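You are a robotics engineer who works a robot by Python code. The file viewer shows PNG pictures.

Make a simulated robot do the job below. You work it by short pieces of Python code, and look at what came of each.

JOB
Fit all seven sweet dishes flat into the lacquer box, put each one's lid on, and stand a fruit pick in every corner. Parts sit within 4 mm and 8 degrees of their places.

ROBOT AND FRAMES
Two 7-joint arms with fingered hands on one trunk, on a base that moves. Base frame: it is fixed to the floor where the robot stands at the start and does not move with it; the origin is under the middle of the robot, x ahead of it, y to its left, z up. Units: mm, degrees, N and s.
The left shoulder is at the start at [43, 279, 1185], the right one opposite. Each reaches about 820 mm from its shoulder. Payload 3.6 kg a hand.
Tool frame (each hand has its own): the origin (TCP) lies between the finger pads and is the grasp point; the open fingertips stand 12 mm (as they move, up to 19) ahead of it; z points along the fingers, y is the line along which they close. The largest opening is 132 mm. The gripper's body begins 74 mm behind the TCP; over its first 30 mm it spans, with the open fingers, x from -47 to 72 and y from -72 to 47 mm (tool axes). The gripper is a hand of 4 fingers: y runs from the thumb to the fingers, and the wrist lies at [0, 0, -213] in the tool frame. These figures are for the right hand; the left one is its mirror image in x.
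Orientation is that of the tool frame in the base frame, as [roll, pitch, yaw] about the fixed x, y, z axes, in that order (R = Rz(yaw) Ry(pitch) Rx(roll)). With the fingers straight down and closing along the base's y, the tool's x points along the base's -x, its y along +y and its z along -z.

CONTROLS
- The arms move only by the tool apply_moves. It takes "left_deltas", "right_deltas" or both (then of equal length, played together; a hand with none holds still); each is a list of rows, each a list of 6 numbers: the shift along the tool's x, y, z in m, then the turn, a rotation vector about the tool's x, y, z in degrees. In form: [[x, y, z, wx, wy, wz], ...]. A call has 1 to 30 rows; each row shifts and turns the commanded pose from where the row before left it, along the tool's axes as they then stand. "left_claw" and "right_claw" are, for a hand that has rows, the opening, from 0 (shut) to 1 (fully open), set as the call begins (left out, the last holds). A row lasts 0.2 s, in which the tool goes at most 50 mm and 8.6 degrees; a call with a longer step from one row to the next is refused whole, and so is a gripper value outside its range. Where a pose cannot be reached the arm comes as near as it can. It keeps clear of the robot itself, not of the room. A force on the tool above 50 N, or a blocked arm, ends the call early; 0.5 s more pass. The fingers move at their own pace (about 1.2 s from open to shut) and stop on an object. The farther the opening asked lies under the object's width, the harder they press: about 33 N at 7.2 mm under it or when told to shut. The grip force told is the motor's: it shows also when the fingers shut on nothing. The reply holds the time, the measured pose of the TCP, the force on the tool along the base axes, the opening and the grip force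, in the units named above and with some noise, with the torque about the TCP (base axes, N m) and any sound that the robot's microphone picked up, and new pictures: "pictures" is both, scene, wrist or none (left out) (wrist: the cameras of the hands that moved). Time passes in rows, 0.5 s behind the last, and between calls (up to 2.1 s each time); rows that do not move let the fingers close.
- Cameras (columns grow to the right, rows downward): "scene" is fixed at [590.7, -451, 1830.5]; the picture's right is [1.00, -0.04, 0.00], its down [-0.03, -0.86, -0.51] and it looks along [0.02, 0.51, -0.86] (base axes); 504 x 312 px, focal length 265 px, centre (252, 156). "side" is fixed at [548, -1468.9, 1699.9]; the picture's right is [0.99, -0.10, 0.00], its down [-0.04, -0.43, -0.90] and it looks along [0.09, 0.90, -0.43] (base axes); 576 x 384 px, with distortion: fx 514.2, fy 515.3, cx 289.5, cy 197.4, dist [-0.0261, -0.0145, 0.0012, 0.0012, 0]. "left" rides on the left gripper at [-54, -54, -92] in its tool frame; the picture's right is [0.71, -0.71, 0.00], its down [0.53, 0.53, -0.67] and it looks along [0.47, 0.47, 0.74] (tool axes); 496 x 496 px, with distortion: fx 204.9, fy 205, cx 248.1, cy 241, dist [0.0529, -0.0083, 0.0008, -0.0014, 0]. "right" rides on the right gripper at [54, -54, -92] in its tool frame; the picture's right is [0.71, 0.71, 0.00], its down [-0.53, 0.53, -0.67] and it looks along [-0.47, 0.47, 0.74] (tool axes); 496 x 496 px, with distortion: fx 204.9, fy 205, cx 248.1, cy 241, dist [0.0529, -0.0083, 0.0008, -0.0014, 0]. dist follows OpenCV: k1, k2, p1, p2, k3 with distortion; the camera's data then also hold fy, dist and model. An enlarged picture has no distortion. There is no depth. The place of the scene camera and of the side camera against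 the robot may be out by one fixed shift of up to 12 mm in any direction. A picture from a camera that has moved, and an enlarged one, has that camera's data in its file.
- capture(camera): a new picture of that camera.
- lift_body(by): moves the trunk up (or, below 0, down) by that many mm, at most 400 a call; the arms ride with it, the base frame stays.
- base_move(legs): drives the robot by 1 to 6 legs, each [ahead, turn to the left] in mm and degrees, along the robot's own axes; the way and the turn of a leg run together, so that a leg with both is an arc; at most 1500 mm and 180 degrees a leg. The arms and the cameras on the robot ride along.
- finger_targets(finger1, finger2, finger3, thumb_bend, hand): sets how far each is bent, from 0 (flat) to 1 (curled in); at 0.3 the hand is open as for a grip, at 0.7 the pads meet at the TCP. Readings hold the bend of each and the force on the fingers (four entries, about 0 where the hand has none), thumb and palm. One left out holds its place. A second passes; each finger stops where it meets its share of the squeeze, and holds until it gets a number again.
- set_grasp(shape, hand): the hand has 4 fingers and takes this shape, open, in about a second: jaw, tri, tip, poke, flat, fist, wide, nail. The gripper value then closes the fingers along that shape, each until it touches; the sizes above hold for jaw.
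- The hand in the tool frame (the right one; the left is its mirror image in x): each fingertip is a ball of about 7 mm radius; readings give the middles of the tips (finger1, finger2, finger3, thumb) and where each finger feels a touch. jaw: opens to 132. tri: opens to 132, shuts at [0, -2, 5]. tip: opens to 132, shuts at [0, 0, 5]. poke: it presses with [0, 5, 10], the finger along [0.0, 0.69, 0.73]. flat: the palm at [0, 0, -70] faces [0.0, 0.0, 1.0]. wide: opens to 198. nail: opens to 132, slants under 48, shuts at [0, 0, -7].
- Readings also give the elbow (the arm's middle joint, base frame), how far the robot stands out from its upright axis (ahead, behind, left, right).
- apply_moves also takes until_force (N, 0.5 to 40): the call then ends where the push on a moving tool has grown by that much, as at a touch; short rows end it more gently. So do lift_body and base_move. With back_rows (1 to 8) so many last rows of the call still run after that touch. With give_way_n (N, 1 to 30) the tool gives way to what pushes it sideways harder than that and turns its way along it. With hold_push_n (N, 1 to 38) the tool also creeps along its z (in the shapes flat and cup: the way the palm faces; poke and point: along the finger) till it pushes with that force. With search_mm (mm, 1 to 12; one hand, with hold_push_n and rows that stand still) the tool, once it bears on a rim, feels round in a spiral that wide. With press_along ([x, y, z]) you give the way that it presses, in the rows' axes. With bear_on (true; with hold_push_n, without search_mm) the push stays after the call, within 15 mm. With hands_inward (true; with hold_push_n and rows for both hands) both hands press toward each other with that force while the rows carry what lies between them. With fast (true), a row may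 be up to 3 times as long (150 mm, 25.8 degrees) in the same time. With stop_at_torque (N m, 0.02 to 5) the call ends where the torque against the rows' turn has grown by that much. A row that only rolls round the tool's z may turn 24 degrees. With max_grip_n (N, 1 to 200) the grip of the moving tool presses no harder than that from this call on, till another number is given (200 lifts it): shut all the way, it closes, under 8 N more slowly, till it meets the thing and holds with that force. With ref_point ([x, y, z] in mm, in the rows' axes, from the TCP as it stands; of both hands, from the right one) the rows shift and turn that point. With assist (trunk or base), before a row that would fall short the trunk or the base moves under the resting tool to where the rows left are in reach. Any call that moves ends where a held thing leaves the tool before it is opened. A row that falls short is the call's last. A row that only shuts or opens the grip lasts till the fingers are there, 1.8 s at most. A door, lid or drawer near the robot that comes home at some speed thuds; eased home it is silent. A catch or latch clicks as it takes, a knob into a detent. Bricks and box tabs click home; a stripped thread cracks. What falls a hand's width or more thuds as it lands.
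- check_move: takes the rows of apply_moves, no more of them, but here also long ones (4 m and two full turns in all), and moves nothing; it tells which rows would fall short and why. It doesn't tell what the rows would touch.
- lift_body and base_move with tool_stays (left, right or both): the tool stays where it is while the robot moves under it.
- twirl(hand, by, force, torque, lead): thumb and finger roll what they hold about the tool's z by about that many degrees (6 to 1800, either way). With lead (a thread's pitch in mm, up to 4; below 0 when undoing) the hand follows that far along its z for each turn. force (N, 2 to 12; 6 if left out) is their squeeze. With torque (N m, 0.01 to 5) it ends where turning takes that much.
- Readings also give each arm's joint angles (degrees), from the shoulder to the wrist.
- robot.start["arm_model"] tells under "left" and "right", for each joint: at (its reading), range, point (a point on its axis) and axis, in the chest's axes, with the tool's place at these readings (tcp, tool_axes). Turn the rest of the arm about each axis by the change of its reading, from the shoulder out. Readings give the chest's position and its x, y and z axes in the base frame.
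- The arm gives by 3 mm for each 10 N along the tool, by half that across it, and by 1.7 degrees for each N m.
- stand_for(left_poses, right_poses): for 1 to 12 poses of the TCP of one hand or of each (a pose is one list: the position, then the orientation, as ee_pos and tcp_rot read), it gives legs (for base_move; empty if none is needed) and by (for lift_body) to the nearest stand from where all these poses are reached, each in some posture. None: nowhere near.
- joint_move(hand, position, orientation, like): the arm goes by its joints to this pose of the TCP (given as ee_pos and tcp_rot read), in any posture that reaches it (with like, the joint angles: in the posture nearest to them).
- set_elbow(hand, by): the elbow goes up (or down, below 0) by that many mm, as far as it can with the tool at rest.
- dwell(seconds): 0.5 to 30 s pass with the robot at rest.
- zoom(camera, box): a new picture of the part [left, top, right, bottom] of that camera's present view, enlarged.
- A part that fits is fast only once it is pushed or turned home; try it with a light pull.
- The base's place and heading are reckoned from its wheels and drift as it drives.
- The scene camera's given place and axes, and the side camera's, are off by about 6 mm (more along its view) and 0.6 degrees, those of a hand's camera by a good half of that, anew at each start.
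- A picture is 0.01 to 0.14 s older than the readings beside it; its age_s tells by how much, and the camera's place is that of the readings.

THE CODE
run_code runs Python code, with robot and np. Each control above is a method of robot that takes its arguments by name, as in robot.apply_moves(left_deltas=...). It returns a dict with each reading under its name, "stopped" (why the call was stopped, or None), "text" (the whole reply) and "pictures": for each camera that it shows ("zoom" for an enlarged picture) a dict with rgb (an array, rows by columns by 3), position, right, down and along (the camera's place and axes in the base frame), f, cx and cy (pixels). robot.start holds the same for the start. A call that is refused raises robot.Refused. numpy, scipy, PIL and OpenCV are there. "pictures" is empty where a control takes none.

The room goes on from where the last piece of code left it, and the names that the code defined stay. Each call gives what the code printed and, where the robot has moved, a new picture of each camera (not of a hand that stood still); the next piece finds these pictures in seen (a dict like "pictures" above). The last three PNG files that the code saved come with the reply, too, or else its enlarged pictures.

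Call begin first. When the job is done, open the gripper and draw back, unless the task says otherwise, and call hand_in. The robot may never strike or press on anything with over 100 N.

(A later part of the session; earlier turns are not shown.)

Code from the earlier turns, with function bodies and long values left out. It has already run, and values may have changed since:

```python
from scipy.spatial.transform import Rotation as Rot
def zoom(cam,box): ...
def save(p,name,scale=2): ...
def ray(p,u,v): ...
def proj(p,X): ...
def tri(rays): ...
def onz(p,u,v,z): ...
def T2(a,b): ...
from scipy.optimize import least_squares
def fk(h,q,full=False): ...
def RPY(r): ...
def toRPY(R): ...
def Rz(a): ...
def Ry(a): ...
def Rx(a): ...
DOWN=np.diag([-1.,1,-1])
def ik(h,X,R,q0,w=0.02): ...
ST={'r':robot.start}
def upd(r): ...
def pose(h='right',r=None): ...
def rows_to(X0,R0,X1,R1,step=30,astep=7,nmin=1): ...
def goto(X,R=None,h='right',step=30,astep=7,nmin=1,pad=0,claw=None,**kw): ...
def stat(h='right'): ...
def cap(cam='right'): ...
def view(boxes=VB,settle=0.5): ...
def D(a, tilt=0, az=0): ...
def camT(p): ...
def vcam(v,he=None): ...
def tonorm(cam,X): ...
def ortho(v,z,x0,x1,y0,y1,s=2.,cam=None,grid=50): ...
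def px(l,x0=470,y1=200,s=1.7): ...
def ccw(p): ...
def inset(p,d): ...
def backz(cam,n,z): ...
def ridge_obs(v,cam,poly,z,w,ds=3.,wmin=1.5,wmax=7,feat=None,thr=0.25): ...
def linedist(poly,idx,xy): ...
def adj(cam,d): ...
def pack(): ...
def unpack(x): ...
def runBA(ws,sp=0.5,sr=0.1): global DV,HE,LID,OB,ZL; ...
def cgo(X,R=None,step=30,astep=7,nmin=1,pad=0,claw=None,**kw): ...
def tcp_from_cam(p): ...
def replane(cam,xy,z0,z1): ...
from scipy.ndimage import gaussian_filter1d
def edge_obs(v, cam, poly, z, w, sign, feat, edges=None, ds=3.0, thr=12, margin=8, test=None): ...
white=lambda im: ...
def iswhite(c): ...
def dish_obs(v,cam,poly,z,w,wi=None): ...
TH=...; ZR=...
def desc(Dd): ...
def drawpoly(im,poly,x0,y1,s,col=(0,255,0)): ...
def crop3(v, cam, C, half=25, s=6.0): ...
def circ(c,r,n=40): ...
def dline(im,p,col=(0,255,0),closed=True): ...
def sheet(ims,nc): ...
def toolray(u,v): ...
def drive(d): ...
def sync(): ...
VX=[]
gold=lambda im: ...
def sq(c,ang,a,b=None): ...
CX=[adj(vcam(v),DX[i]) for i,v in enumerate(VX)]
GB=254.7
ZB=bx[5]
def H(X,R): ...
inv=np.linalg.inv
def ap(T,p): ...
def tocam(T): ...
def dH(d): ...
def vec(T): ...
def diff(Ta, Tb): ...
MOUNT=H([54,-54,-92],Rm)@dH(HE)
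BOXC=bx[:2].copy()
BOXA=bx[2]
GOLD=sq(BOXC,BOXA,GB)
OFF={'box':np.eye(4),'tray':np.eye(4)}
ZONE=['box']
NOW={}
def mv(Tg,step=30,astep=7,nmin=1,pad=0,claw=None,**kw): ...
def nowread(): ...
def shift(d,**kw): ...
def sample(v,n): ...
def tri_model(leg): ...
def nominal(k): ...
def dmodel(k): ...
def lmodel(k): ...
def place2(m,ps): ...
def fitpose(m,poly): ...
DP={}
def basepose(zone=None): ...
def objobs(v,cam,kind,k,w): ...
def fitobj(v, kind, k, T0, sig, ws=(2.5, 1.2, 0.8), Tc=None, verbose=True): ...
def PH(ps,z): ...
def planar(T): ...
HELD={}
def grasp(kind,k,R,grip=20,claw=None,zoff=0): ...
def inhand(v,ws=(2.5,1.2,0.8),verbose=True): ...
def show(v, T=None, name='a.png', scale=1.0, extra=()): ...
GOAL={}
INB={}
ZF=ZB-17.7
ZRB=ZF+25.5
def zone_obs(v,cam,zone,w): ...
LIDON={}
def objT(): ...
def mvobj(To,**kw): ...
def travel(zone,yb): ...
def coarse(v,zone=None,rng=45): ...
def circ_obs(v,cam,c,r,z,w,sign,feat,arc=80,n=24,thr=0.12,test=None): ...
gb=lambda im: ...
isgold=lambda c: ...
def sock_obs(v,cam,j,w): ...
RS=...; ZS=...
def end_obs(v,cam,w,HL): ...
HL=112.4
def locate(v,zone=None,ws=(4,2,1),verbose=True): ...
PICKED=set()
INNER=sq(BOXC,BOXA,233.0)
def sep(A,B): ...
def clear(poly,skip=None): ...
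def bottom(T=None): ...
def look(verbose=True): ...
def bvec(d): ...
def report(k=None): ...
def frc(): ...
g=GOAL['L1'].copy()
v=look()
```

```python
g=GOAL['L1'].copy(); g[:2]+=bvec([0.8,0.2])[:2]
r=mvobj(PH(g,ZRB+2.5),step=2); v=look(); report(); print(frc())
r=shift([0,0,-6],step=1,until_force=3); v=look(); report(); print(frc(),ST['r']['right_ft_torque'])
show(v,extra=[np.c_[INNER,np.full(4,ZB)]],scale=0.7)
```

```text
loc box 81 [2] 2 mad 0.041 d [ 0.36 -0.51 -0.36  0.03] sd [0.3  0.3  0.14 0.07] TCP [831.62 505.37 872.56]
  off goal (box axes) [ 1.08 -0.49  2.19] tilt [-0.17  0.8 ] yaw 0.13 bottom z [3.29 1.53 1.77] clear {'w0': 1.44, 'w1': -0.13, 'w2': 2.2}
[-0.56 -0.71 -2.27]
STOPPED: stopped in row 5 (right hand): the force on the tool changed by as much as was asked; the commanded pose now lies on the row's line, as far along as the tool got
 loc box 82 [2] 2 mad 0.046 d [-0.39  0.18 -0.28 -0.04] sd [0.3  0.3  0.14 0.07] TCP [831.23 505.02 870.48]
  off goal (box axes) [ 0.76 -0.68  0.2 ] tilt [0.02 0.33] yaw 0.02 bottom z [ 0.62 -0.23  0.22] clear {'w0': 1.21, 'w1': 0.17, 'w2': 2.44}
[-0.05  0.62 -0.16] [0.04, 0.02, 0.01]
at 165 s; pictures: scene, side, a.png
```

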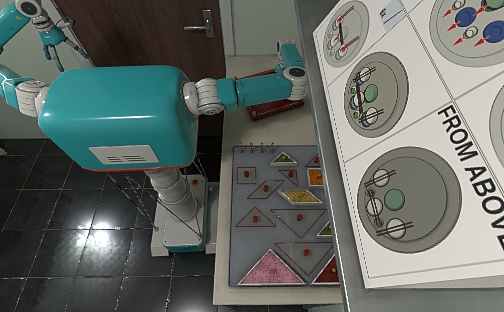

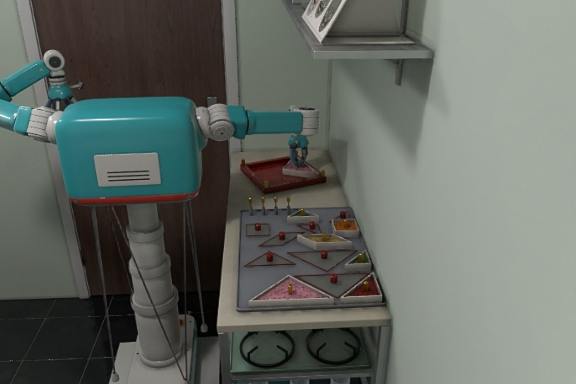

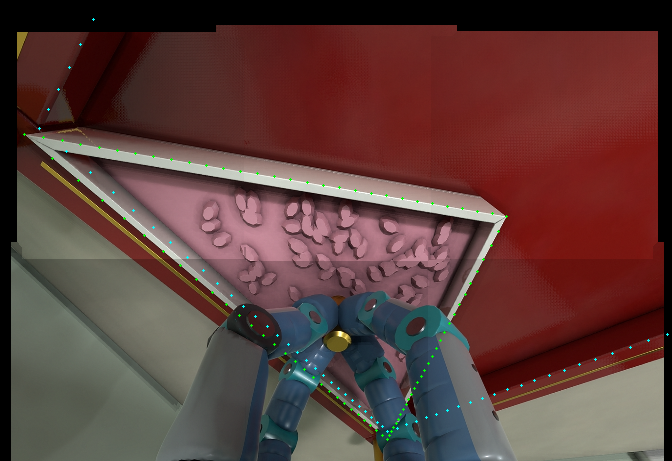

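```python
shift(bvec([0,1.1]),step=2); v=look(); report()
def release(claw=0.22,up=75):
    kind,k=HELD['kind'],HELD['k']; ps=planar(objT())
    mv(NOW['T'],claw=claw,pad=3); HELD.clear()
    shift([0,0,25],step=6); shift([0,0,up-25],step=20)
    if kind=='D': INB[k]=ps
    else: LIDON[k]=ps
    return k
def survey(ks,v=None,free=False):
    if v is None: v=view(); locate(v)
    for k in ks:
        To,c=fitobj(v,'D',k,PH(INB[k],ZRB),[2,2,1.5,1,1,2] if free else [2,2,0.05,0.01,0.01,2],verbose=free)
        if c is None: continue
        INB[k]=planar(To); e=diff(To,PH(GOAL[k],ZRB)); print('  ',k,c,'off',Rz(-BOXA)@e[:3],'rot',e[3:],clear(place2(dmodel(k),INB[k]),k))
    return v
def boxpic(v,z=None,s=3,name='a.png',lines=True):
    z=ZRB if z is None else z; x0,y1=BOXC[0]-175,BOXC[1]+175; v['nomask']=True
    im=ortho(v,z,x0,x0+350,y1-350,y1,s,tocam(v['Tc']),0); v['nomask']=False
    im=np.ascontiguousarray(np.clip(im*1.25,0,255).astype(np.uint8))
    if lines:
        for k,ps in INB.items(): drawpoly(im,place2(dmodel(k),ps),x0,y1,s)
    save(im,name,1)
k=release(); mv(H([760,490,990],D(-10))); v=survey([k]); survey([k],v,True); boxpic(v,s=2)
```

```text
loc box 82 [2] 2 mad 0.039 d [-0.09  0.   -0.34 -0.02] sd [0.3  0.3  0.14 0.07] TCP [831.25 505.26 870.48]
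  off goal (box axes) [ 0.76 -0.53  0.17] tilt [0.01 0.26] yaw -0.00 bottom z [ 0.51 -0.15  0.17] clear {'w0': 1.33, 'w1': 0.18, 'w2': 2.31}
 loc box 170 [1, 3] 3 mad 0.036 d [-0.01  0.37 -0.34  0.03] sd [0.22 0.3  0.06 0.02] TCP [760.   491.86 988.88]
   L1 [38  0 15] off [ 0.58 -0.01 -0.  ] rot [-0.   -0.   -0.02] {'w0': 1.8, 'w1': 0.23, 'w2': 1.85}
  fit D L1 [38  0 15] mad 0.011 d [ 0.01 -0.    0.01  0.   -0.05 -0.01] sd [0.47 0.34 1.45 0.99 0.72 0.24]
   L1 [38  0 15] off [ 0.59 -0.02  0.01] rot [ 0.   -0.05 -0.03] {'w0': 1.79, 'w1': 0.19, 'w2': 1.86}
at 173 s; pictures: scene, right, side, a.png
```

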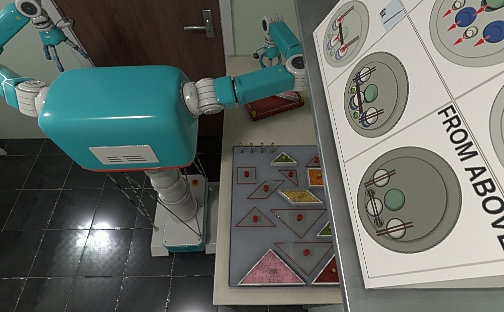

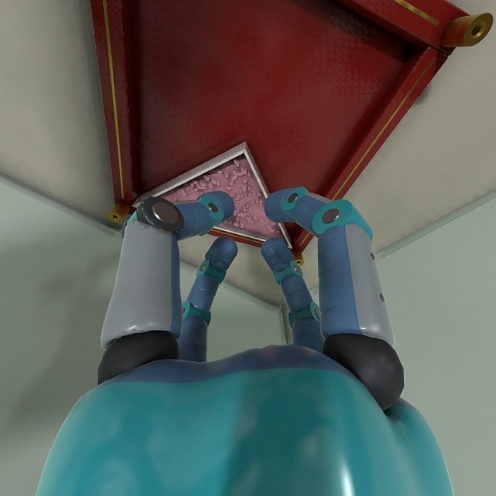

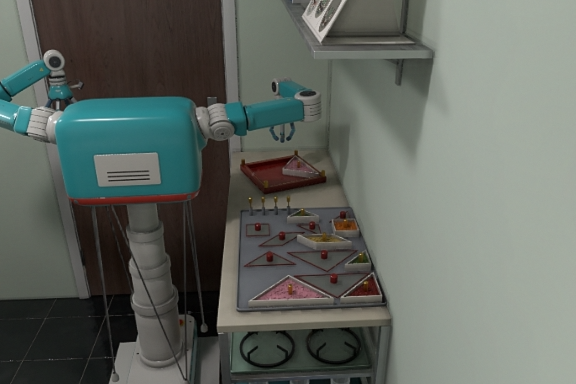

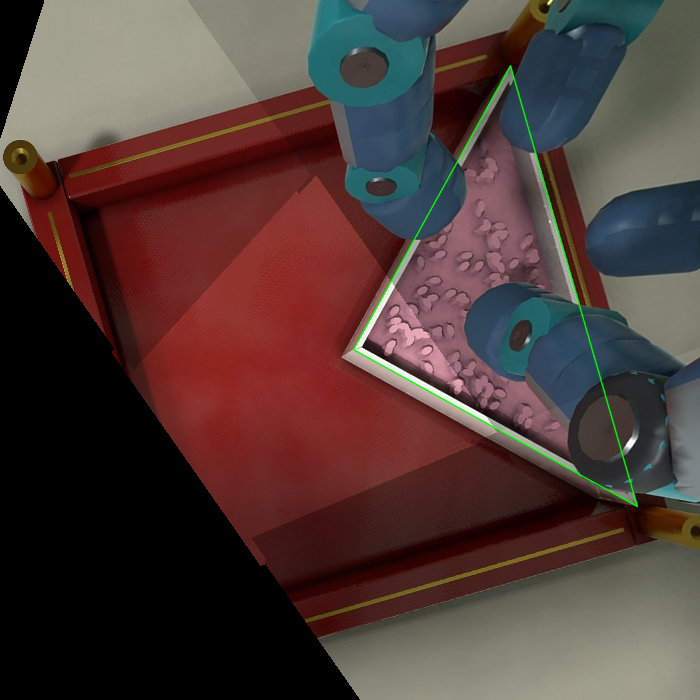

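```python
def yaw_of(T): return np.degrees(np.arctan2((T[:3,:3]@DOWN.T)[1,0],(T[:3,:3]@DOWN.T)[0,0]))
def turn_to(a,X=None,astep=7,step=30):
    # go to yaw a the way that passes through 0 (never through 180), fingers down
    a0=yaw_of(NOW['T']); X0=NOW['T'][:3,3].copy(); X=X0 if X is None else np.array(X,float)
    n=int(np.ceil(abs(a-a0)/150+1e-6))
    for i in range(1,n+1): r=mv(H(X0+(X-X0)*i/n,D(a0+(a-a0)*i/n)),astep=astep,step=step)
    return r
def arrive(zone,yb):
    travel(zone,yb); v=view(); coarse(v); locate(v); p,gap,dh=basepose(); print(' base',p,'gap %.0f dh %.1f'%(gap,dh)); return v
turn_to(20,[690,440,1000])
v=arrive('tray',-666)
turn_to(40,[*DP['L2'][:2],930]); v=view(); locate(v)
r=grasp('D','L2',D(40),grip=25)
r=shift([0,0,12],step=4); v=look(); print(frc(),vec(objT())); show(v,scale=0.7)
```

```text
coarse (np.float32(116.31006), np.float64(-1.0), np.int64(1), np.int64(-13))
 loc tray 472 [] 0 mad 0.055 d [ 0.04  0.34 -0.46 -0.15] sd [0.1  0.04 0.08 0.01] TCP [ 646.86 -348.54 1000.97]
 base [ 178.55 -658.06   88.17] gap 35 dh 3.1
 loc tray 396 [] 0 mad 0.049 d [ 1.41  0.32  0.54 -0.  ] sd [0.08 0.03 0.07 0.01] TCP [ 653.95 -356.4   930.08]
 loc tray 297 [] 0 mad 0.053 d [ 0.56 -0.56 -0.11 -0.04] sd [0.09 0.04 0.08 0.01] TCP [ 654.29 -355.86  887.63]
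  fit D L2 [18 67  9] mad 0.022 d [ 0.07 -0.03  0.   -0.   -0.   -0.02] sd [0.11 0.04 0.02 0.   0.   0.04]
 loc tray 267 [] 0 mad 0.053 d [-1.63  0.29  0.39  0.06] sd [0.08 0.04 0.07 0.01] TCP [ 653.81 -356.87  868.6 ]
  fit D L2 [19 67 13] mad 0.011 d [-0.02 -0.    0.   -0.    0.   -0.  ] sd [0.09 0.04 0.02 0.   0.   0.03]
  centring error [ 0.11  0.69 -0.97  0.36 -0.07 -0.12]
right pos [658.5, -379.7, 867.3] rot [-179.7, -0.3, -141.4] F [-0.1, -0.1, 0.3] T [0.02, -0.03, 0.01] w 6.5 gf 17.8 q [14.1, 90.9, -31.1, 119.0, 82.0, -73.2, -7.9] base [178.4, -668.8, 86.7]
  fingers [15.4, 15.5, 16.4, 0.0, 17.0, 0.1] [[8.5, 0.5, 4.8], [0.8, 9.7, 5.2], [-10.0, 0.3, 5.1], [0.2, -9.0, 4.7]]
 loc tray 186 [] 0 mad 0.062 d [-0.72 -1.13  1.   -0.09] sd [0.18 0.18 0.17 0.03] TCP [ 652.24 -357.3   881.41]
[-0.24 -0.01 -1.95] [ 652.   -356.59  865.24    0.82    1.85   85.03]
at 188 s; pictures: scene, right, left, side, a.png
```

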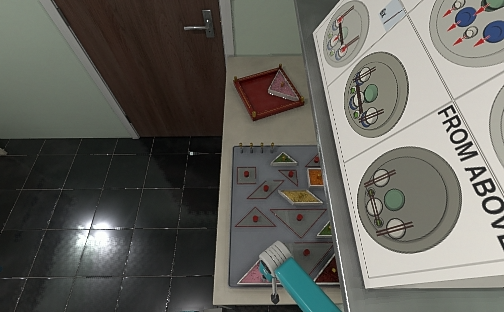

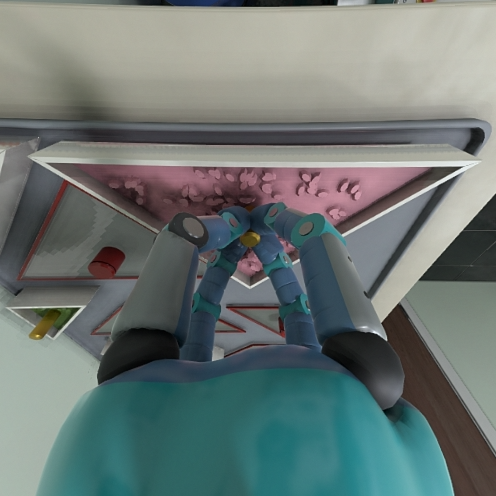

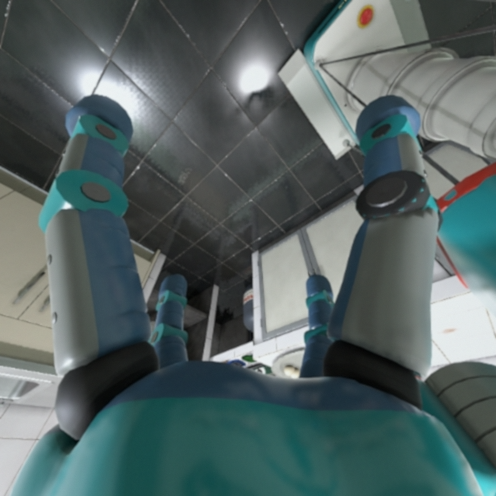

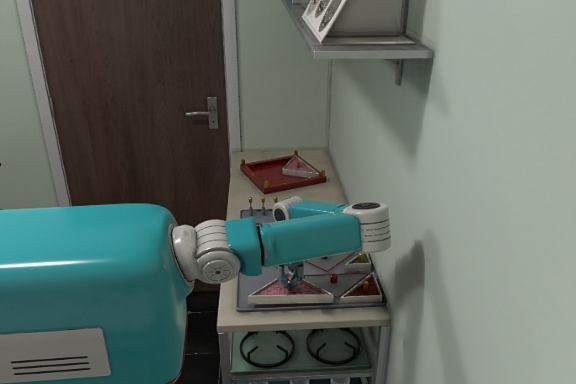

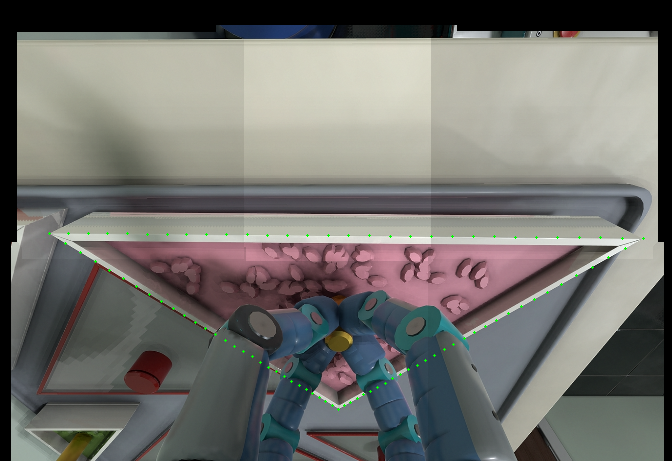

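```python
def travel(zone,yb):
    p,gap,dh=basepose(); d=(yb-p[1])/np.sin(np.radians(p[2]))
    if abs(d)<300: turn=0.
    else:
        # trade off the end gap (want 55) against the end heading (want +0.8)
        ts=np.linspace(-2,2,41); ge=gap+d*np.radians(dh+ts/2); turn=float(ts[np.argmin(((ge-55)/10)**2+((dh+ts-0.8)/1.2)**2+(ts/3)**2)])
    r=upd(robot.base_move(legs=[[float(d),turn]])); ZONE[0]=zone; upd(robot.dwell(seconds=1.0)); nowread(); print(' drove %.0f turn %.1f'%(d,turn)); return r
def carry(k,rot,xy,z=970):
    # raise, then turn the held piece by rot degrees on the way to xy
    T=objT(); shift([0,0,z-T[2,3]],step=14)
    T=objT(); p=planar(T); n=int(np.ceil(abs(rot)/120+1e-6))
    for i in range(1,n+1): mvobj(PH([*(p[:2]+(np.array(xy)-p[:2])*i/n),p[2]+rot*i/n],z),astep=4.5,step=20)
def wrap(a): return (a+180)%360-180
carry('L2',-159,[670,-310]); stat()
v=arrive('box',150); inhand(v,ws=(6,2.5,1.2,0.8))
mvobj(PH(GOAL['L2'],ZRB+60),step=15); v=look(); report(); stat(); show(v,extra=[np.c_[INNER,np.full(4,ZB)]])
```

```text
right pos [677.4, -333.1, 983.7] rot [-179.5, 1.3, 59.4] F [0.4, -0.4, -1.6] T [0.01, 0.02, -0.01] w 6.6 gf 25.3 q [30.8, 92.8, -27.5, 109.8, 95.9, -89.4, 144.5] base [178.4, -668.8, 86.7]
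 drove 809 turn -2.0
 coarse (np.float32(116.39007), np.float64(-0.5), np.int64(17), np.int64(-29))
 loc box 63 [] 0 mad 0.026 d [ 0.13  0.04 -1.23  0.33] sd [1.44 4.81 0.09 0.06] TCP [725.61 497.21 983.25]
 base [222.91 160.02  86.22] gap 61 dh 1.1
  fit D L2 [ 3 40 19] mad 0.018 d [ 0.33  0.02 -0.27  0.18  0.68  0.02] sd [0.21 0.44 0.53 0.25 0.58 0.25]
  in hand [-0.02  0.74 15.89] axis [-2.09 -0.61] yaw 135.01
 loc box 21 [] 0 mad 0.025 d [ 0.03  0.01  0.33 -0.12] sd [1.44 4.81 0.12 0.07] TCP [733.94 559.46 930.08]
  off goal (box axes) [-0.7   0.07 60.17] tilt [ 0.05 -0.39] yaw 0.02 bottom z [60.26 60.9  59.35] clear {'w1': 2.36, 'w2': 0.76, 'w3': 1.29, 'L1': 2.18}
right pos [763.9, 519.9, 929.6] rot [-179.6, 2.0, 59.5] F [0.7, 0.5, -0.8] T [0.01, 0.02, -0.01] w 6.6 gf 25.3 q [38.9, 77.5, -34.9, 94.2, 85.0, -92.6, 137.2] base [241.7, 135.8, 84.6]
at 207 s; pictures: scene, right, left, side, a.png
```

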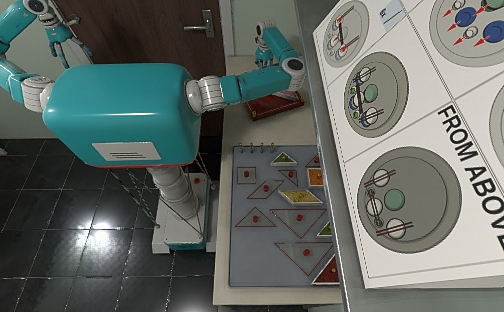

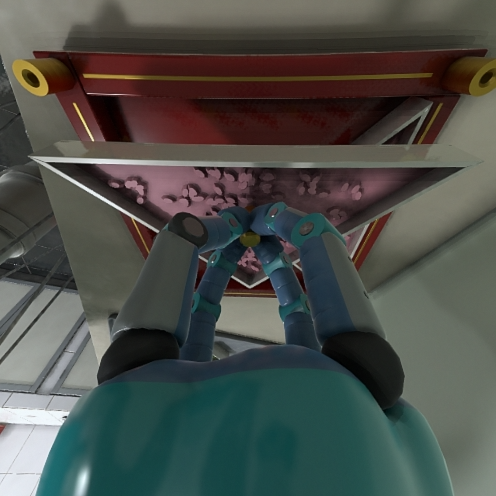

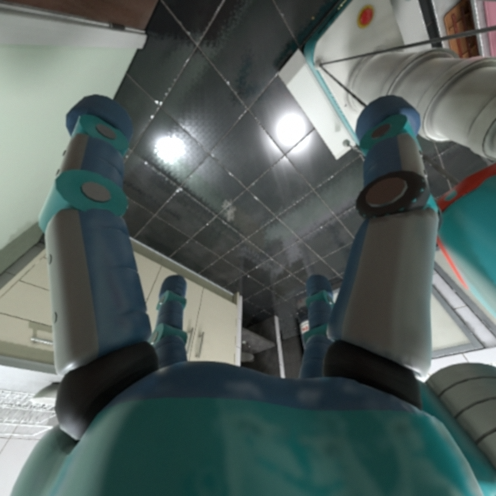

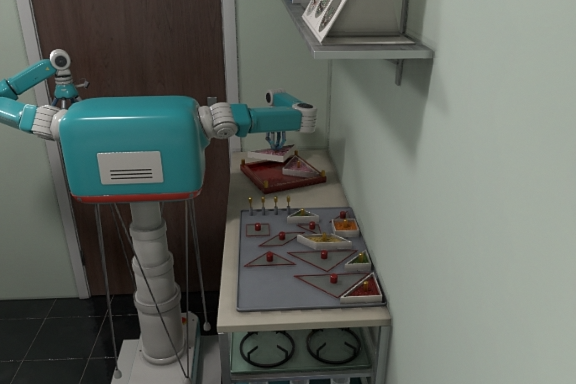

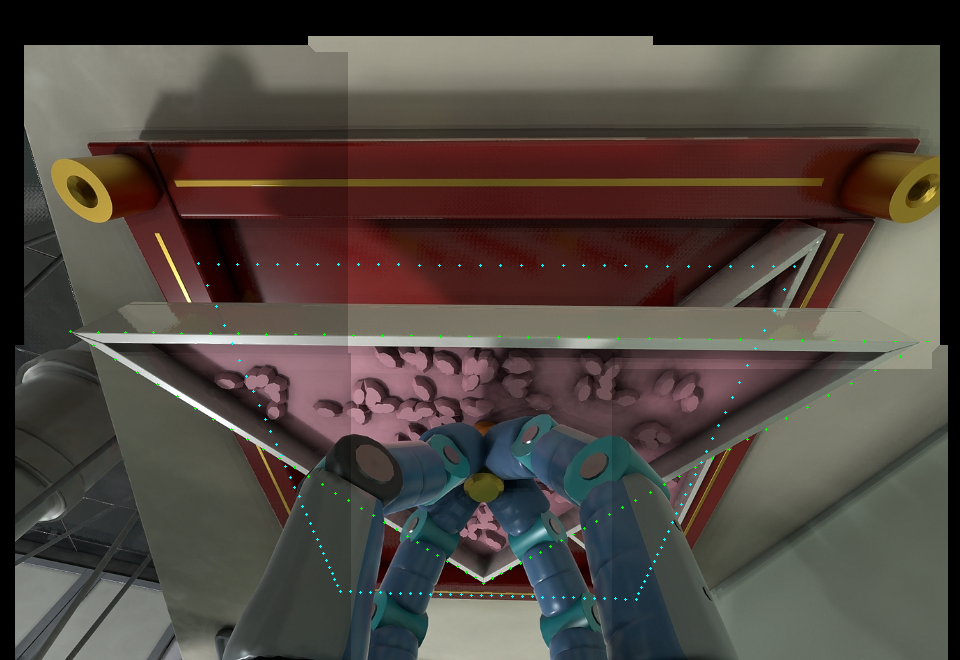

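```python
def iswhite(c): return c.min()>70 and (c.max()-c.min())<0.17*c.max()
def dish_obs(v,cam,poly,z,w,wi=None,ds=2.):
    n=len(poly); side=linedist(poly,np.arange(n),np.tile(cam[0][:2],(n,1)))
    lw=lambda im: 100*np.log(im.min(-1)+30)
    oo=edge_obs(v,cam,poly,z,w,-1,lw,[i for i in range(n) if side[i]<-1],test=lambda a,b:iswhite(a),ds=ds,thr=10,margin=5)
    oi=edge_obs(v,cam,inset(poly,TH),z,wi or w,+1,lw,[i for i in range(n) if side[i]>-TH+1],test=lambda a,b:iswhite(b),ds=ds,thr=10,margin=3)
    return oo,oi
coarse(v); locate(v); 
for i in range(2): inhand(v,ws=(4,2,1,0.6))
report(); show(v,extra=[np.c_[INNER,np.full(4,ZB)]])
```

```text
coarse (np.float32(186.29681), np.float64(0.0), np.int64(-4), np.int64(14))
 loc box 147 [2, 3] 4 mad 0.022 d [ 0.05 -0.43  0.46 -0.05] sd [0.35 0.17 0.07 0.02] TCP [737.96 545.09 930.16]
  fit D L2 [ 15 105  32] mad 0.018 d [ 0.    0.33  0.39  0.1  -0.52  0.15] sd [0.15 0.17 0.1  0.13 0.16 0.09]
  in hand [ 0.09  1.04 16.06] axis [-1.74 -0.57] yaw 135.13
  fit D L2 [ 15 105  32] mad 0.016 d [ 0.03  0.05  0.02  0.03 -0.04  0.02] sd [0.15 0.17 0.1  0.13 0.16 0.09]
  in hand [ 0.13  1.09 16.08] axis [-1.69 -0.54] yaw 135.15
  off goal (box axes) [ -0.53 -15.09  59.85] tilt [-0.35 -0.02] yaw -0.20 bottom z [60.3  59.47 59.76] clear {'w1': 2.26, 'w3': 1.39, 'L1': -8.89}
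at 207 s; pictures: a.png
```

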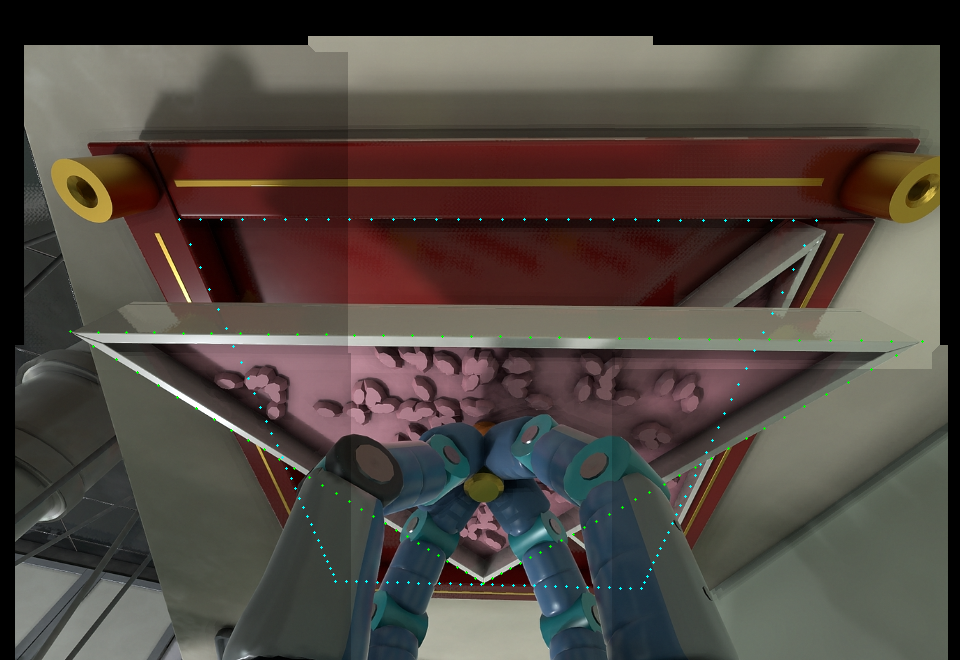

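```python
from scipy.optimize import minimize
def look(verbose=True,guard=0.6):
    v=view(); locate(v,verbose=False)
    if v['sd'][:2].max()>guard or v['mad']>0.15:
        coarse(v); locate(v)
        if v['sd'][:2].max()>guard or v['mad']>0.15: show(v,extra=[np.c_[INNER,np.full(4,ZB)]]); raise RuntimeError('poor fix')
    if verbose: print(' loc',v['n'],'mad %.3f'%v['mad'],'sd',v['sd'][:3])
    if HELD: inhand(v,verbose=False)
    return v
def goalp(k,off): 
    g=GOAL[k].copy(); g[:2]+=bvec(off[:2])[:2]
    if len(off)>2: g[2]+=off[2]
    return g
def best_off(k,cap=2.2):
    def f(o):
        c=clear(place2(dmodel(k),goalp(k,o)),k); x=np.array(list(c.values()))
        p=place2(dmodel(k),goalp(k,o)); x=[-linedist(INNER,np.full(len(p),i),p).max() for i in range(4)]+[sep(p,place2(dmodel(j),ps)) for j,ps in INB.items() if j!=k]
        return np.sum(np.exp(-2.5*np.minimum(x,cap)))+0.002*(o[0]**2+o[1]**2)+0.01*o[2]**2
    s=minimize(f,[0.1,0.1,0.05],method='Nelder-Mead',options={'initial_simplex':np.array([[0,0,0],[1,0,0],[0,1,0],[0,0,.3]])})
    c=clear(place2(dmodel(k),goalp(k,s.x)),k); print(' best offset',s.x,c); return s.x,min(c.values())
def insert(k,tries=7):
    o,cm=best_off(k); g=goalp(k,o); zh=ZRB+25.5+4
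    need=min(0.9,0.55*cm)
    mvobj(PH(g,zh),step=6,until_force=3)
    for i in range(tries):
        v=look(verbose=i==0); report(); b=bottom(); c=min(clear(b[:,:2]).values())
        if c>=need: break
        mvobj(PH(g,zh),step=3,until_force=3)
    else: print('not aligned'); return v,False
    T=objT(); e=diff(PH(g,0),T)
    r=shift([0.4*e[0],0.4*e[1],ZRB+3-T[2,3]],step=2.5,until_force=2.5)
    v=look(False); report(); print('  F',frc())
    return v,bottom()[:,2].mean()-ZF<6
def seat(k,off,tol=0.55):
    g=goalp(k,off)
    for i in range(3):
        mvobj(PH(g,ZRB+2),step=2); v=look(False); report(); print('  F',frc())
        e=diff(objT(),PH(g,ZRB))
        if np.linalg.norm(e[:2])<tol and abs(e[5])<0.35: break
    r=shift([0,0,-7],step=1,until_force=2.5); v=look(False); report(); print('  F',frc()); return v
mvobj(PH(GOAL['L2'],ZRB+58),step=8); v=look(); report()
v,ok=insert('L2')
if ok: v=seat('L2',[0.4,0.6])
show(v,extra=[np.c_[INNER,np.full(4,ZB)]])
```

```text
loc 152 mad 0.021 sd [0.35 0.18 0.07]
  off goal (box axes) [ 0.31  0.35 58.11] tilt [-0.02 -0.01] yaw 0.27 bottom z [58.14 58.1  58.1 ] clear {'w1': 1.7, 'w2': -0.04, 'w3': 1.95, 'L1': 1.55}
 best offset [-0.3  -0.75 -0.  ] {'w1': 2.12, 'w2': 1.59, 'w3': 1.52, 'L1': 1.48}
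 loc 141 mad 0.027 sd [0.33 0.14 0.1 ]
  off goal (box axes) [-0.79 -0.13 29.76] tilt [-0.01  0.08] yaw -0.02 bottom z [29.74 29.6  29.93] clear {'w1': 2.64, 'w2': 0.93, 'w3': 1.01, 'L1': 2.31}
  off goal (box axes) [ 1.26 -0.91  3.44] tilt [-0.02  0.02] yaw 0.00 bottom z [3.46 3.39 3.48] clear {'w1': 0.57, 'w2': 1.76, 'w3': 3.07, 'L1': 0.26}
  F [-0.06  0.45 -1.6 ]
  off goal (box axes) [1.27 0.74 4.14] tilt [ 0.12 -0.24] yaw 0.11 bottom z [4.07 4.7  3.63] clear {'w1': 0.51, 'w2': -0.15, 'w3': 3.14, 'L1': 1.25}
  F [-0.24  0.08 -2.25]
  off goal (box axes) [-0.2  -0.23  0.17] tilt [-0.13  0.18] yaw -0.22 bottom z [ 0.27 -0.3   0.54] clear {'w1': 1.97, 'w2': 0.67, 'w3': 1.68, 'L1': 1.48}
  F [ 0.67  0.51 -1.05]
  off goal (box axes) [-0.62  0.28  1.9 ] tilt [-0.09  0.09] yaw -0.09 bottom z [1.99 1.64 2.08] clear {'w1': 2.43, 'w2': 0.41, 'w3': 1.22, 'L1': 2.35}
  F [-0.07  0.16 -1.92]
STOPPED: stopped in row 4 (right hand): the force on the tool changed by as much as was asked; the commanded pose now lies on the row's line, as far along as the tool got
  off goal (box axes) [-0.09 -0.2   0.17] tilt [-0.09 -0.06] yaw -0.07 bottom z [0.31 0.17 0.04] clear {'w1': 1.85, 'w2': 0.94, 'w3': 1.8, 'L1': 1.61}
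  F [ 0.1   0.51 -0.09]
at 220 s; pictures: scene, right, side, a.png
```

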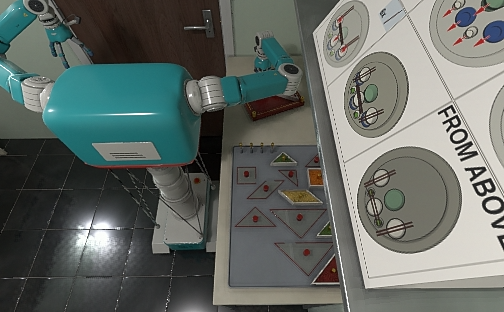

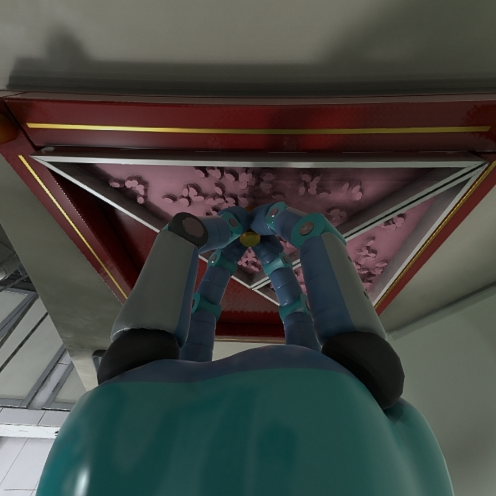

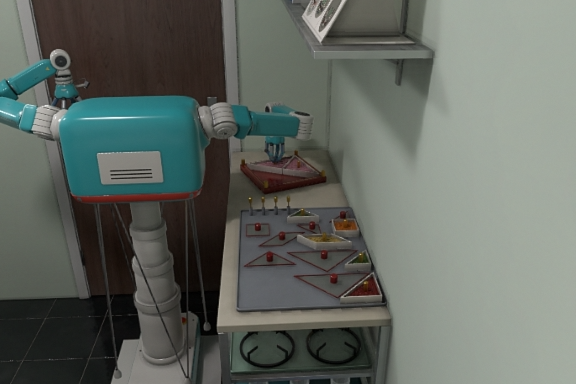

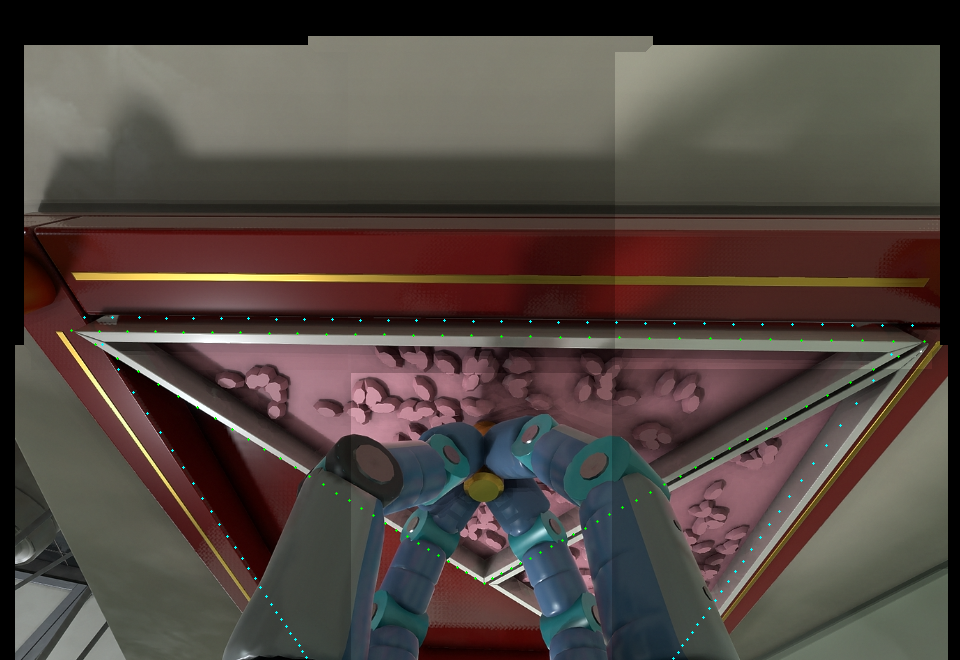

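```python
shift(bvec([0.9,1.2]),step=1); v=look(False); report(); print(frc())
k=release(); turn_to(-60,[750,490,1000]); v=survey(['L1','L2']); boxpic(v,s=2)
```

```text
off goal (box axes) [0.77 1.13 0.17] tilt [-0.11  0.04] yaw -0.04 bottom z [ 0.29 -0.03  0.24] clear {'w1': 1.06, 'w2': -0.33, 'w3': 2.59, 'L1': 2.05}
[ 0.36 -1.18 -0.56]
 loc box 197 [0, 2] 4 mad 0.022 d [-0.27 -0.24 -0.7   0.15] sd [0.2  0.25 0.08 0.02] TCP [ 748.89  490.18 1000.35]
   L1 [20 11 73] off [ 0.77 -0.06  0.01] rot [ 0.   -0.   -0.07] {'w0': 1.72, 'w1': -0.06, 'w2': 1.93, 'L2': 2.21}
   L2 [77 87 56] off [0.6  0.89 0.05] rot [ 0.   -0.    0.01] {'w1': 1.23, 'w2': -0.07, 'w3': 2.42, 'L1': 2.11}
at 228 s; pictures: scene, right, side, a.png
```

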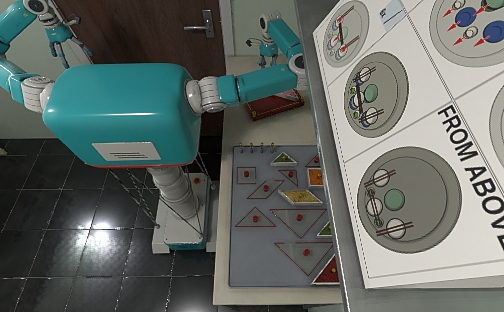

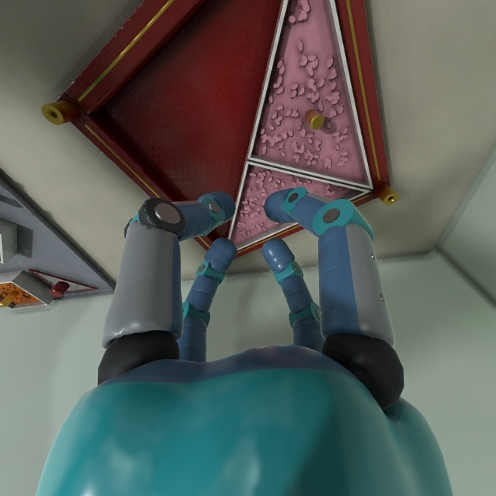

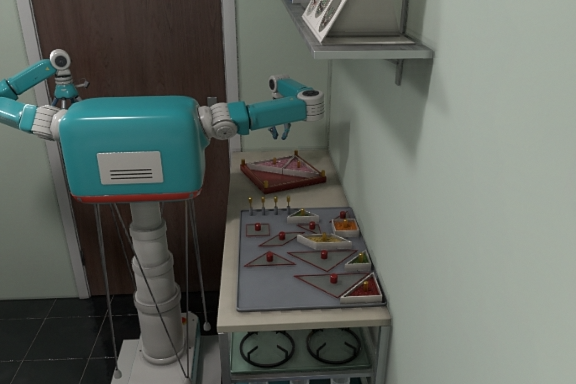

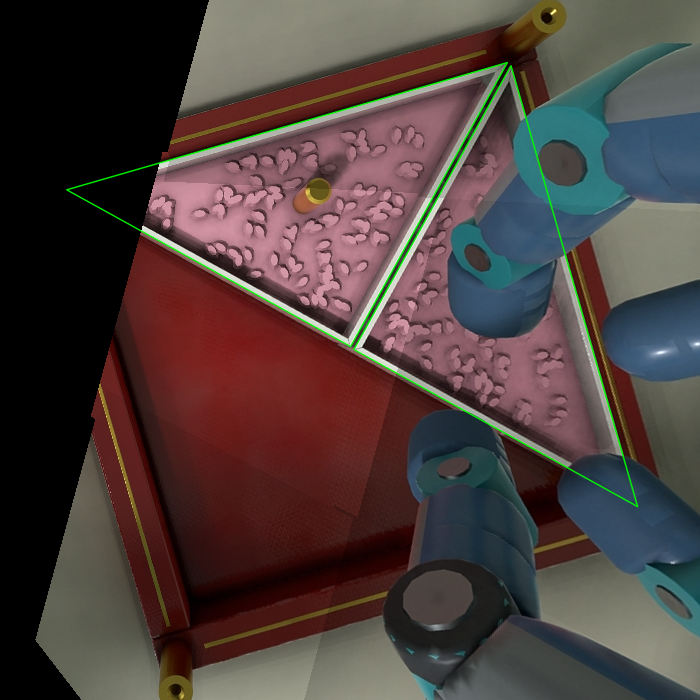

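```python
def arrive(zone,yb):
    travel(zone,yb); v=view(); coarse(v); locate(v); p,gap,dh=basepose(); print(' base',p,'gap %.0f dh %.1f'%(gap,dh))
    return v
turn_to(20,[720,470,1000])
v=arrive('tray',-430)
turn_to(40,[*DP['P'][:2],930]); v=look()
r=grasp('D','P',D(40),grip=25)
r=shift([0,0,12],step=4); v=look(); print(frc(),diff(objT(),PH(DP['P'],ZR))); show(v,scale=0.7); print(ST['r']['right_elbow'])
```

```text
drove -577 turn -0.6
 coarse (np.float32(970.6201), np.float64(-0.5), np.int64(0), np.int64(-7))
 loc tray 477 [] 0 mad 0.044 d [-0.4   0.08 -0.84  0.07] sd [0.12 0.08 0.08 0.01] TCP [ 675.68 -108.66  999.82]
 base [ 181.3  -430.52   85.48] gap 52 dh 0.4
 loc 362 mad 0.043 sd [0.1  0.06 0.06]
 loc tray 314 [] 0 mad 0.077 d [ 0.51 -1.86 -0.06  0.09] sd [0.09 0.04 0.06 0.02] TCP [804.71 -94.42 886.67]
  fit D P [ 0 10 50 14] mad 0.014 d [ 0.05  0.01 -0.    0.    0.   -0.06] sd [0.1  0.05 0.02 0.   0.   0.06]
 loc tray 288 [] 0 mad 0.060 d [ 0.19  0.02  0.03 -0.08] sd [0.1  0.04 0.05 0.02] TCP [805.28 -93.08 867.54]
  fit D P [ 0  4 50 13] mad 0.012 d [-0.04 -0.03 -0.    0.    0.    0.05] sd [0.13 0.05 0.02 0.   0.   0.07]
  centring error [-0.36 -0.99  0.09 -0.38  0.08 -0.22]
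right pos [819.5, -127.1, 868.3] rot [179.8, 0.2, -141.8] F [0.4, 0.2, 0.3] T [-0.03, 0.02, 0.01] w 7.8 gf 17.5 q [19.1, 84.3, -28.8, 85.8, 86.1, -77.7, -40.7] base [184.7, -443.0, 83.6]
  fingers [16.3, 16.0, 16.1, 0.0, 17.4, 0.0] [[9.3, 0.1, 5.1], [0.5, 9.8, 3.9], [-9.3, 0.1, 4.9], [-0.1, -8.9, 5.2]]
 loc 237 mad 0.060 sd [0.11 0.06 0.07]
[ 0.35 -0.03 -0.98] [ 0.12  0.05 14.34  0.32  1.73  0.9 ]
[777.8, -413.8, 1150.6]
at 245 s; pictures: scene, right, left, side, a.png
```

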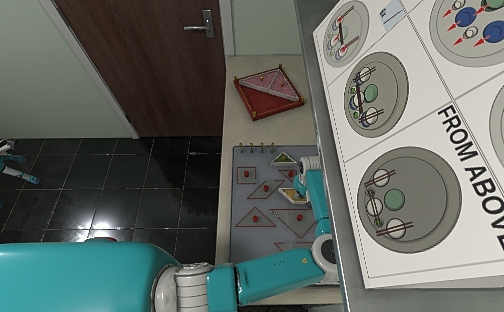

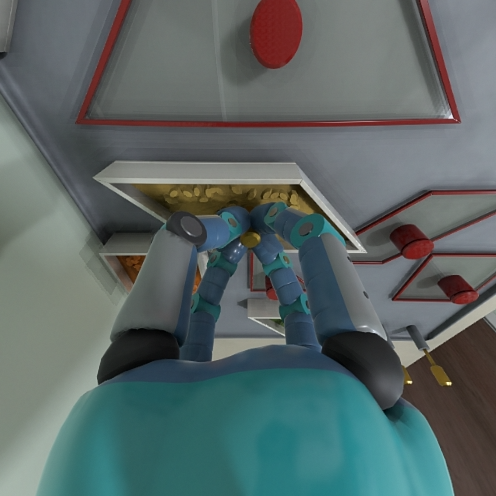

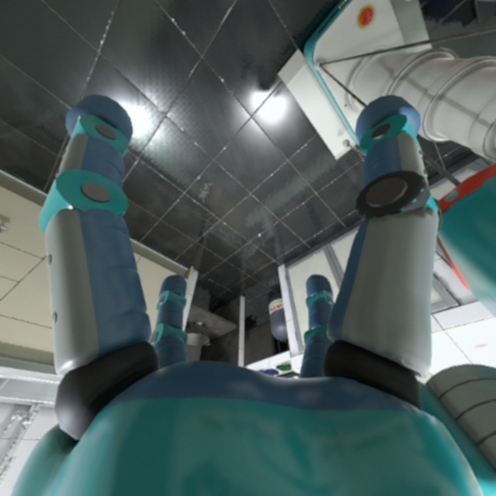

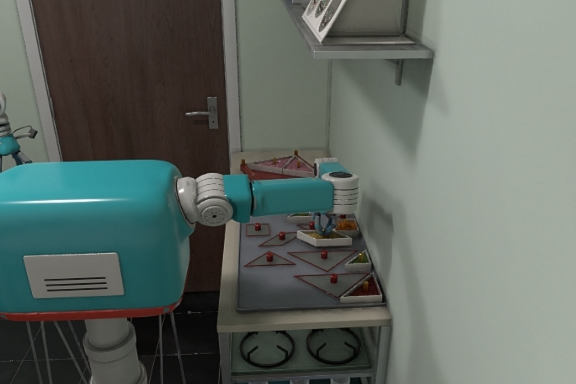

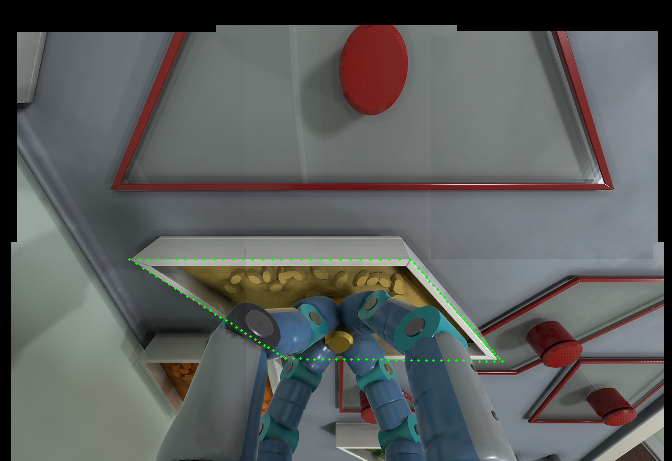

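```python
GOAL['P'][2]=196.09
def objobs(v,cam,kind,k,w):
    if kind=='D':
        m=dmodel(k); oo,oi=dish_obs(v,cam,m,0.,w,ds=1.5); O=[(m,0.,oo,0.),(m,TH,oi,0.)]
        if v.get('held'):
            n=len(m); side=linedist(m,np.arange(n),np.tile(cam[0][:2],(n,1))); lw=lambda im: 100*np.log(im.min(-1)+30)
            ob=edge_obs(v,cam,m,-25.5,min(w,1.5),-1,lw,[i for i in range(n) if side[i]>20],test=lambda a,b:a.min()>50 and a.min()>1.25*b.min(),ds=3,thr=20,margin=5)
            O.append((m,0.,ob,-25.5))
    else:
        m=lmodel(k); O=[(m,0.,ridge_obs(v,cam,m,0.,w,ds=1.5),0.)]
    return [o for o in O if len(o[2])]
def fitobj(v,kind,k,T0,sig,ws=(2.5,1.2,0.8),Tc=None,verbose=True):
    Tc=v['Tc'] if Tc is None else Tc; d=np.zeros(6); sig=np.array(sig,float)
    def To(d): return H(T0[:3,3]+d[:3],Rot.from_rotvec(d[3:],degrees=True).as_matrix()@T0[:3,:3])
    for w in ws:
        O=objobs(v,tocam(inv(To(d))@Tc),kind,k,w)
        if not O: print('  no edges for',kind,k); return T0,None
        def res(d,split=False):
            c=tocam(inv(To(d))@Tc)
            e=np.concatenate([linedist(p,o[:,0].astype(int),backz(c,o[:,1:3],z))+off for p,off,o,z in O])
            if split: return e
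            fs=max(0.15,w/5)
            return np.r_[np.sign(e)*fs*np.sqrt(np.log1p((e/fs)**2))/0.3,d/sig]
        s=least_squares(res,d);d=s.x
    e=res(d,True); sd=np.sqrt(np.diag(inv(s.jac.T@s.jac)))
    cnt=np.bincount(np.concatenate([o[2][:,0] for o in O]).astype(int)[np.abs(e)<0.4],minlength=len(O[0][0]))
    if verbose: print('  fit',kind,k,cnt,[len(o[2]) for o in O],'mad %.3f'%np.median(np.abs(e)),'d',d,'sd',sd)
    v['fitsd']=sd
    return To(d),cnt
def inhand(v,ws=(2.5,1.2,0.8),verbose=True):
    v['held']=True
    G,c=fitobj(v,HELD['kind'],HELD['k'],HELD['G'],[0.5,0.5,1.0,1.5,1.5,3],ws,Tc=MOUNT,verbose=verbose)
    v['held']=False; HELD['G']=G; HELD['cnt']=c
    if verbose: print('  in hand',G[:3,3],'axis',np.degrees(G[:2,2]),'yaw %.2f'%planar(G)[2])
    return G
inhand(v); inhand(v)
carry('P',21,[740,-80]); stat()
v=arrive('box',70); inhand(v,ws=(4,2.5,1.2,0.8))
mvobj(PH(GOAL['P'],ZRB+62),step=15); v=look(); inhand(v); report(); stat(); show(v,extra=[np.c_[INNER,np.full(4,ZB)]])
```

```text
fit D P [  0   2 102  17] [17, 69, 35] mad 0.027 d [-0.15  0.37  0.23 -0.32 -1.18  0.38] sd [0.23 0.27 0.57 0.45 0.39 0.27]
  in hand [ 0.31  0.23 14.07] axis [-0.26 -1.41] yaw 44.57
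  fit D P [  0   3 102  17] [17, 70, 35] mad 0.021 d [-0.08  0.17  0.38  0.3  -0.25  0.18] sd [0.2  0.26 0.56 0.44 0.38 0.27]
  in hand [ 0.23  0.4  14.45] axis [-0.01 -1.11] yaw 44.75
right pos [754.2, -111.5, 984.2] rot [-179.2, -0.4, -120.8] F [-0.6, -0.1, -0.7] T [-0.02, -0.02, 0.03] w 7.9 gf 24.5 q [29.6, 89.3, -24.2, 98.5, 91.3, -93.4, -48.2] base [184.7, -443.0, 83.6]
 drove 502 turn 0.2
 coarse (np.float32(242.38817), np.float64(-0.5), np.int64(7), np.int64(2))
 loc box 194 [0, 1] 4 mad 0.019 d [-0.39  0.55  0.19 -0.06] sd [0.37 0.14 0.07 0.02] TCP [788.77 414.36 983.85]
 base [227.37  71.97  85.5 ] gap 49 dh 0.4
  fit D P [  0   3 100  17] [17, 70, 33] mad 0.017 d [-0.06  0.05  0.01  0.49 -0.41  0.04] sd [0.2  0.26 0.55 0.45 0.38 0.27]
  in hand [ 0.17  0.45 14.46] axis [ 0.4  -0.62] yaw 44.79
 loc 170 mad 0.018 sd [0.33 0.2  0.1 ]
  fit D P [ 0  3 99 17] [17, 70, 32] mad 0.016 d [-0.02  0.04  0.1   0.08 -0.06  0.05] sd [0.2  0.26 0.55 0.45 0.39 0.27]
  in hand [ 0.11  0.56 14.68] axis [ 0.58 -0.41] yaw 44.90
  off goal (box axes) [ 0.8   0.85 61.76] tilt [ 0.02 -0.48] yaw -0.42 bottom z [61.95 61.01 61.58 62.52] clear {'w0': 1.13, 'w1': 1.03, 'L1': 0.5}
right pos [837.8, 385.0, 930.2] rot [-179.2, -0.3, -121.4] F [0.0, 0.7, -1.5] T [-0.04, 0.0, -0.01] w 8.4 gf 24.6 q [24.2, 87.2, -25.9, 95.2, 87.8, -86.9, -52.1] base [245.6, 67.4, 83.5]
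at 257 s; pictures: scene, right, left, side, a.png
```

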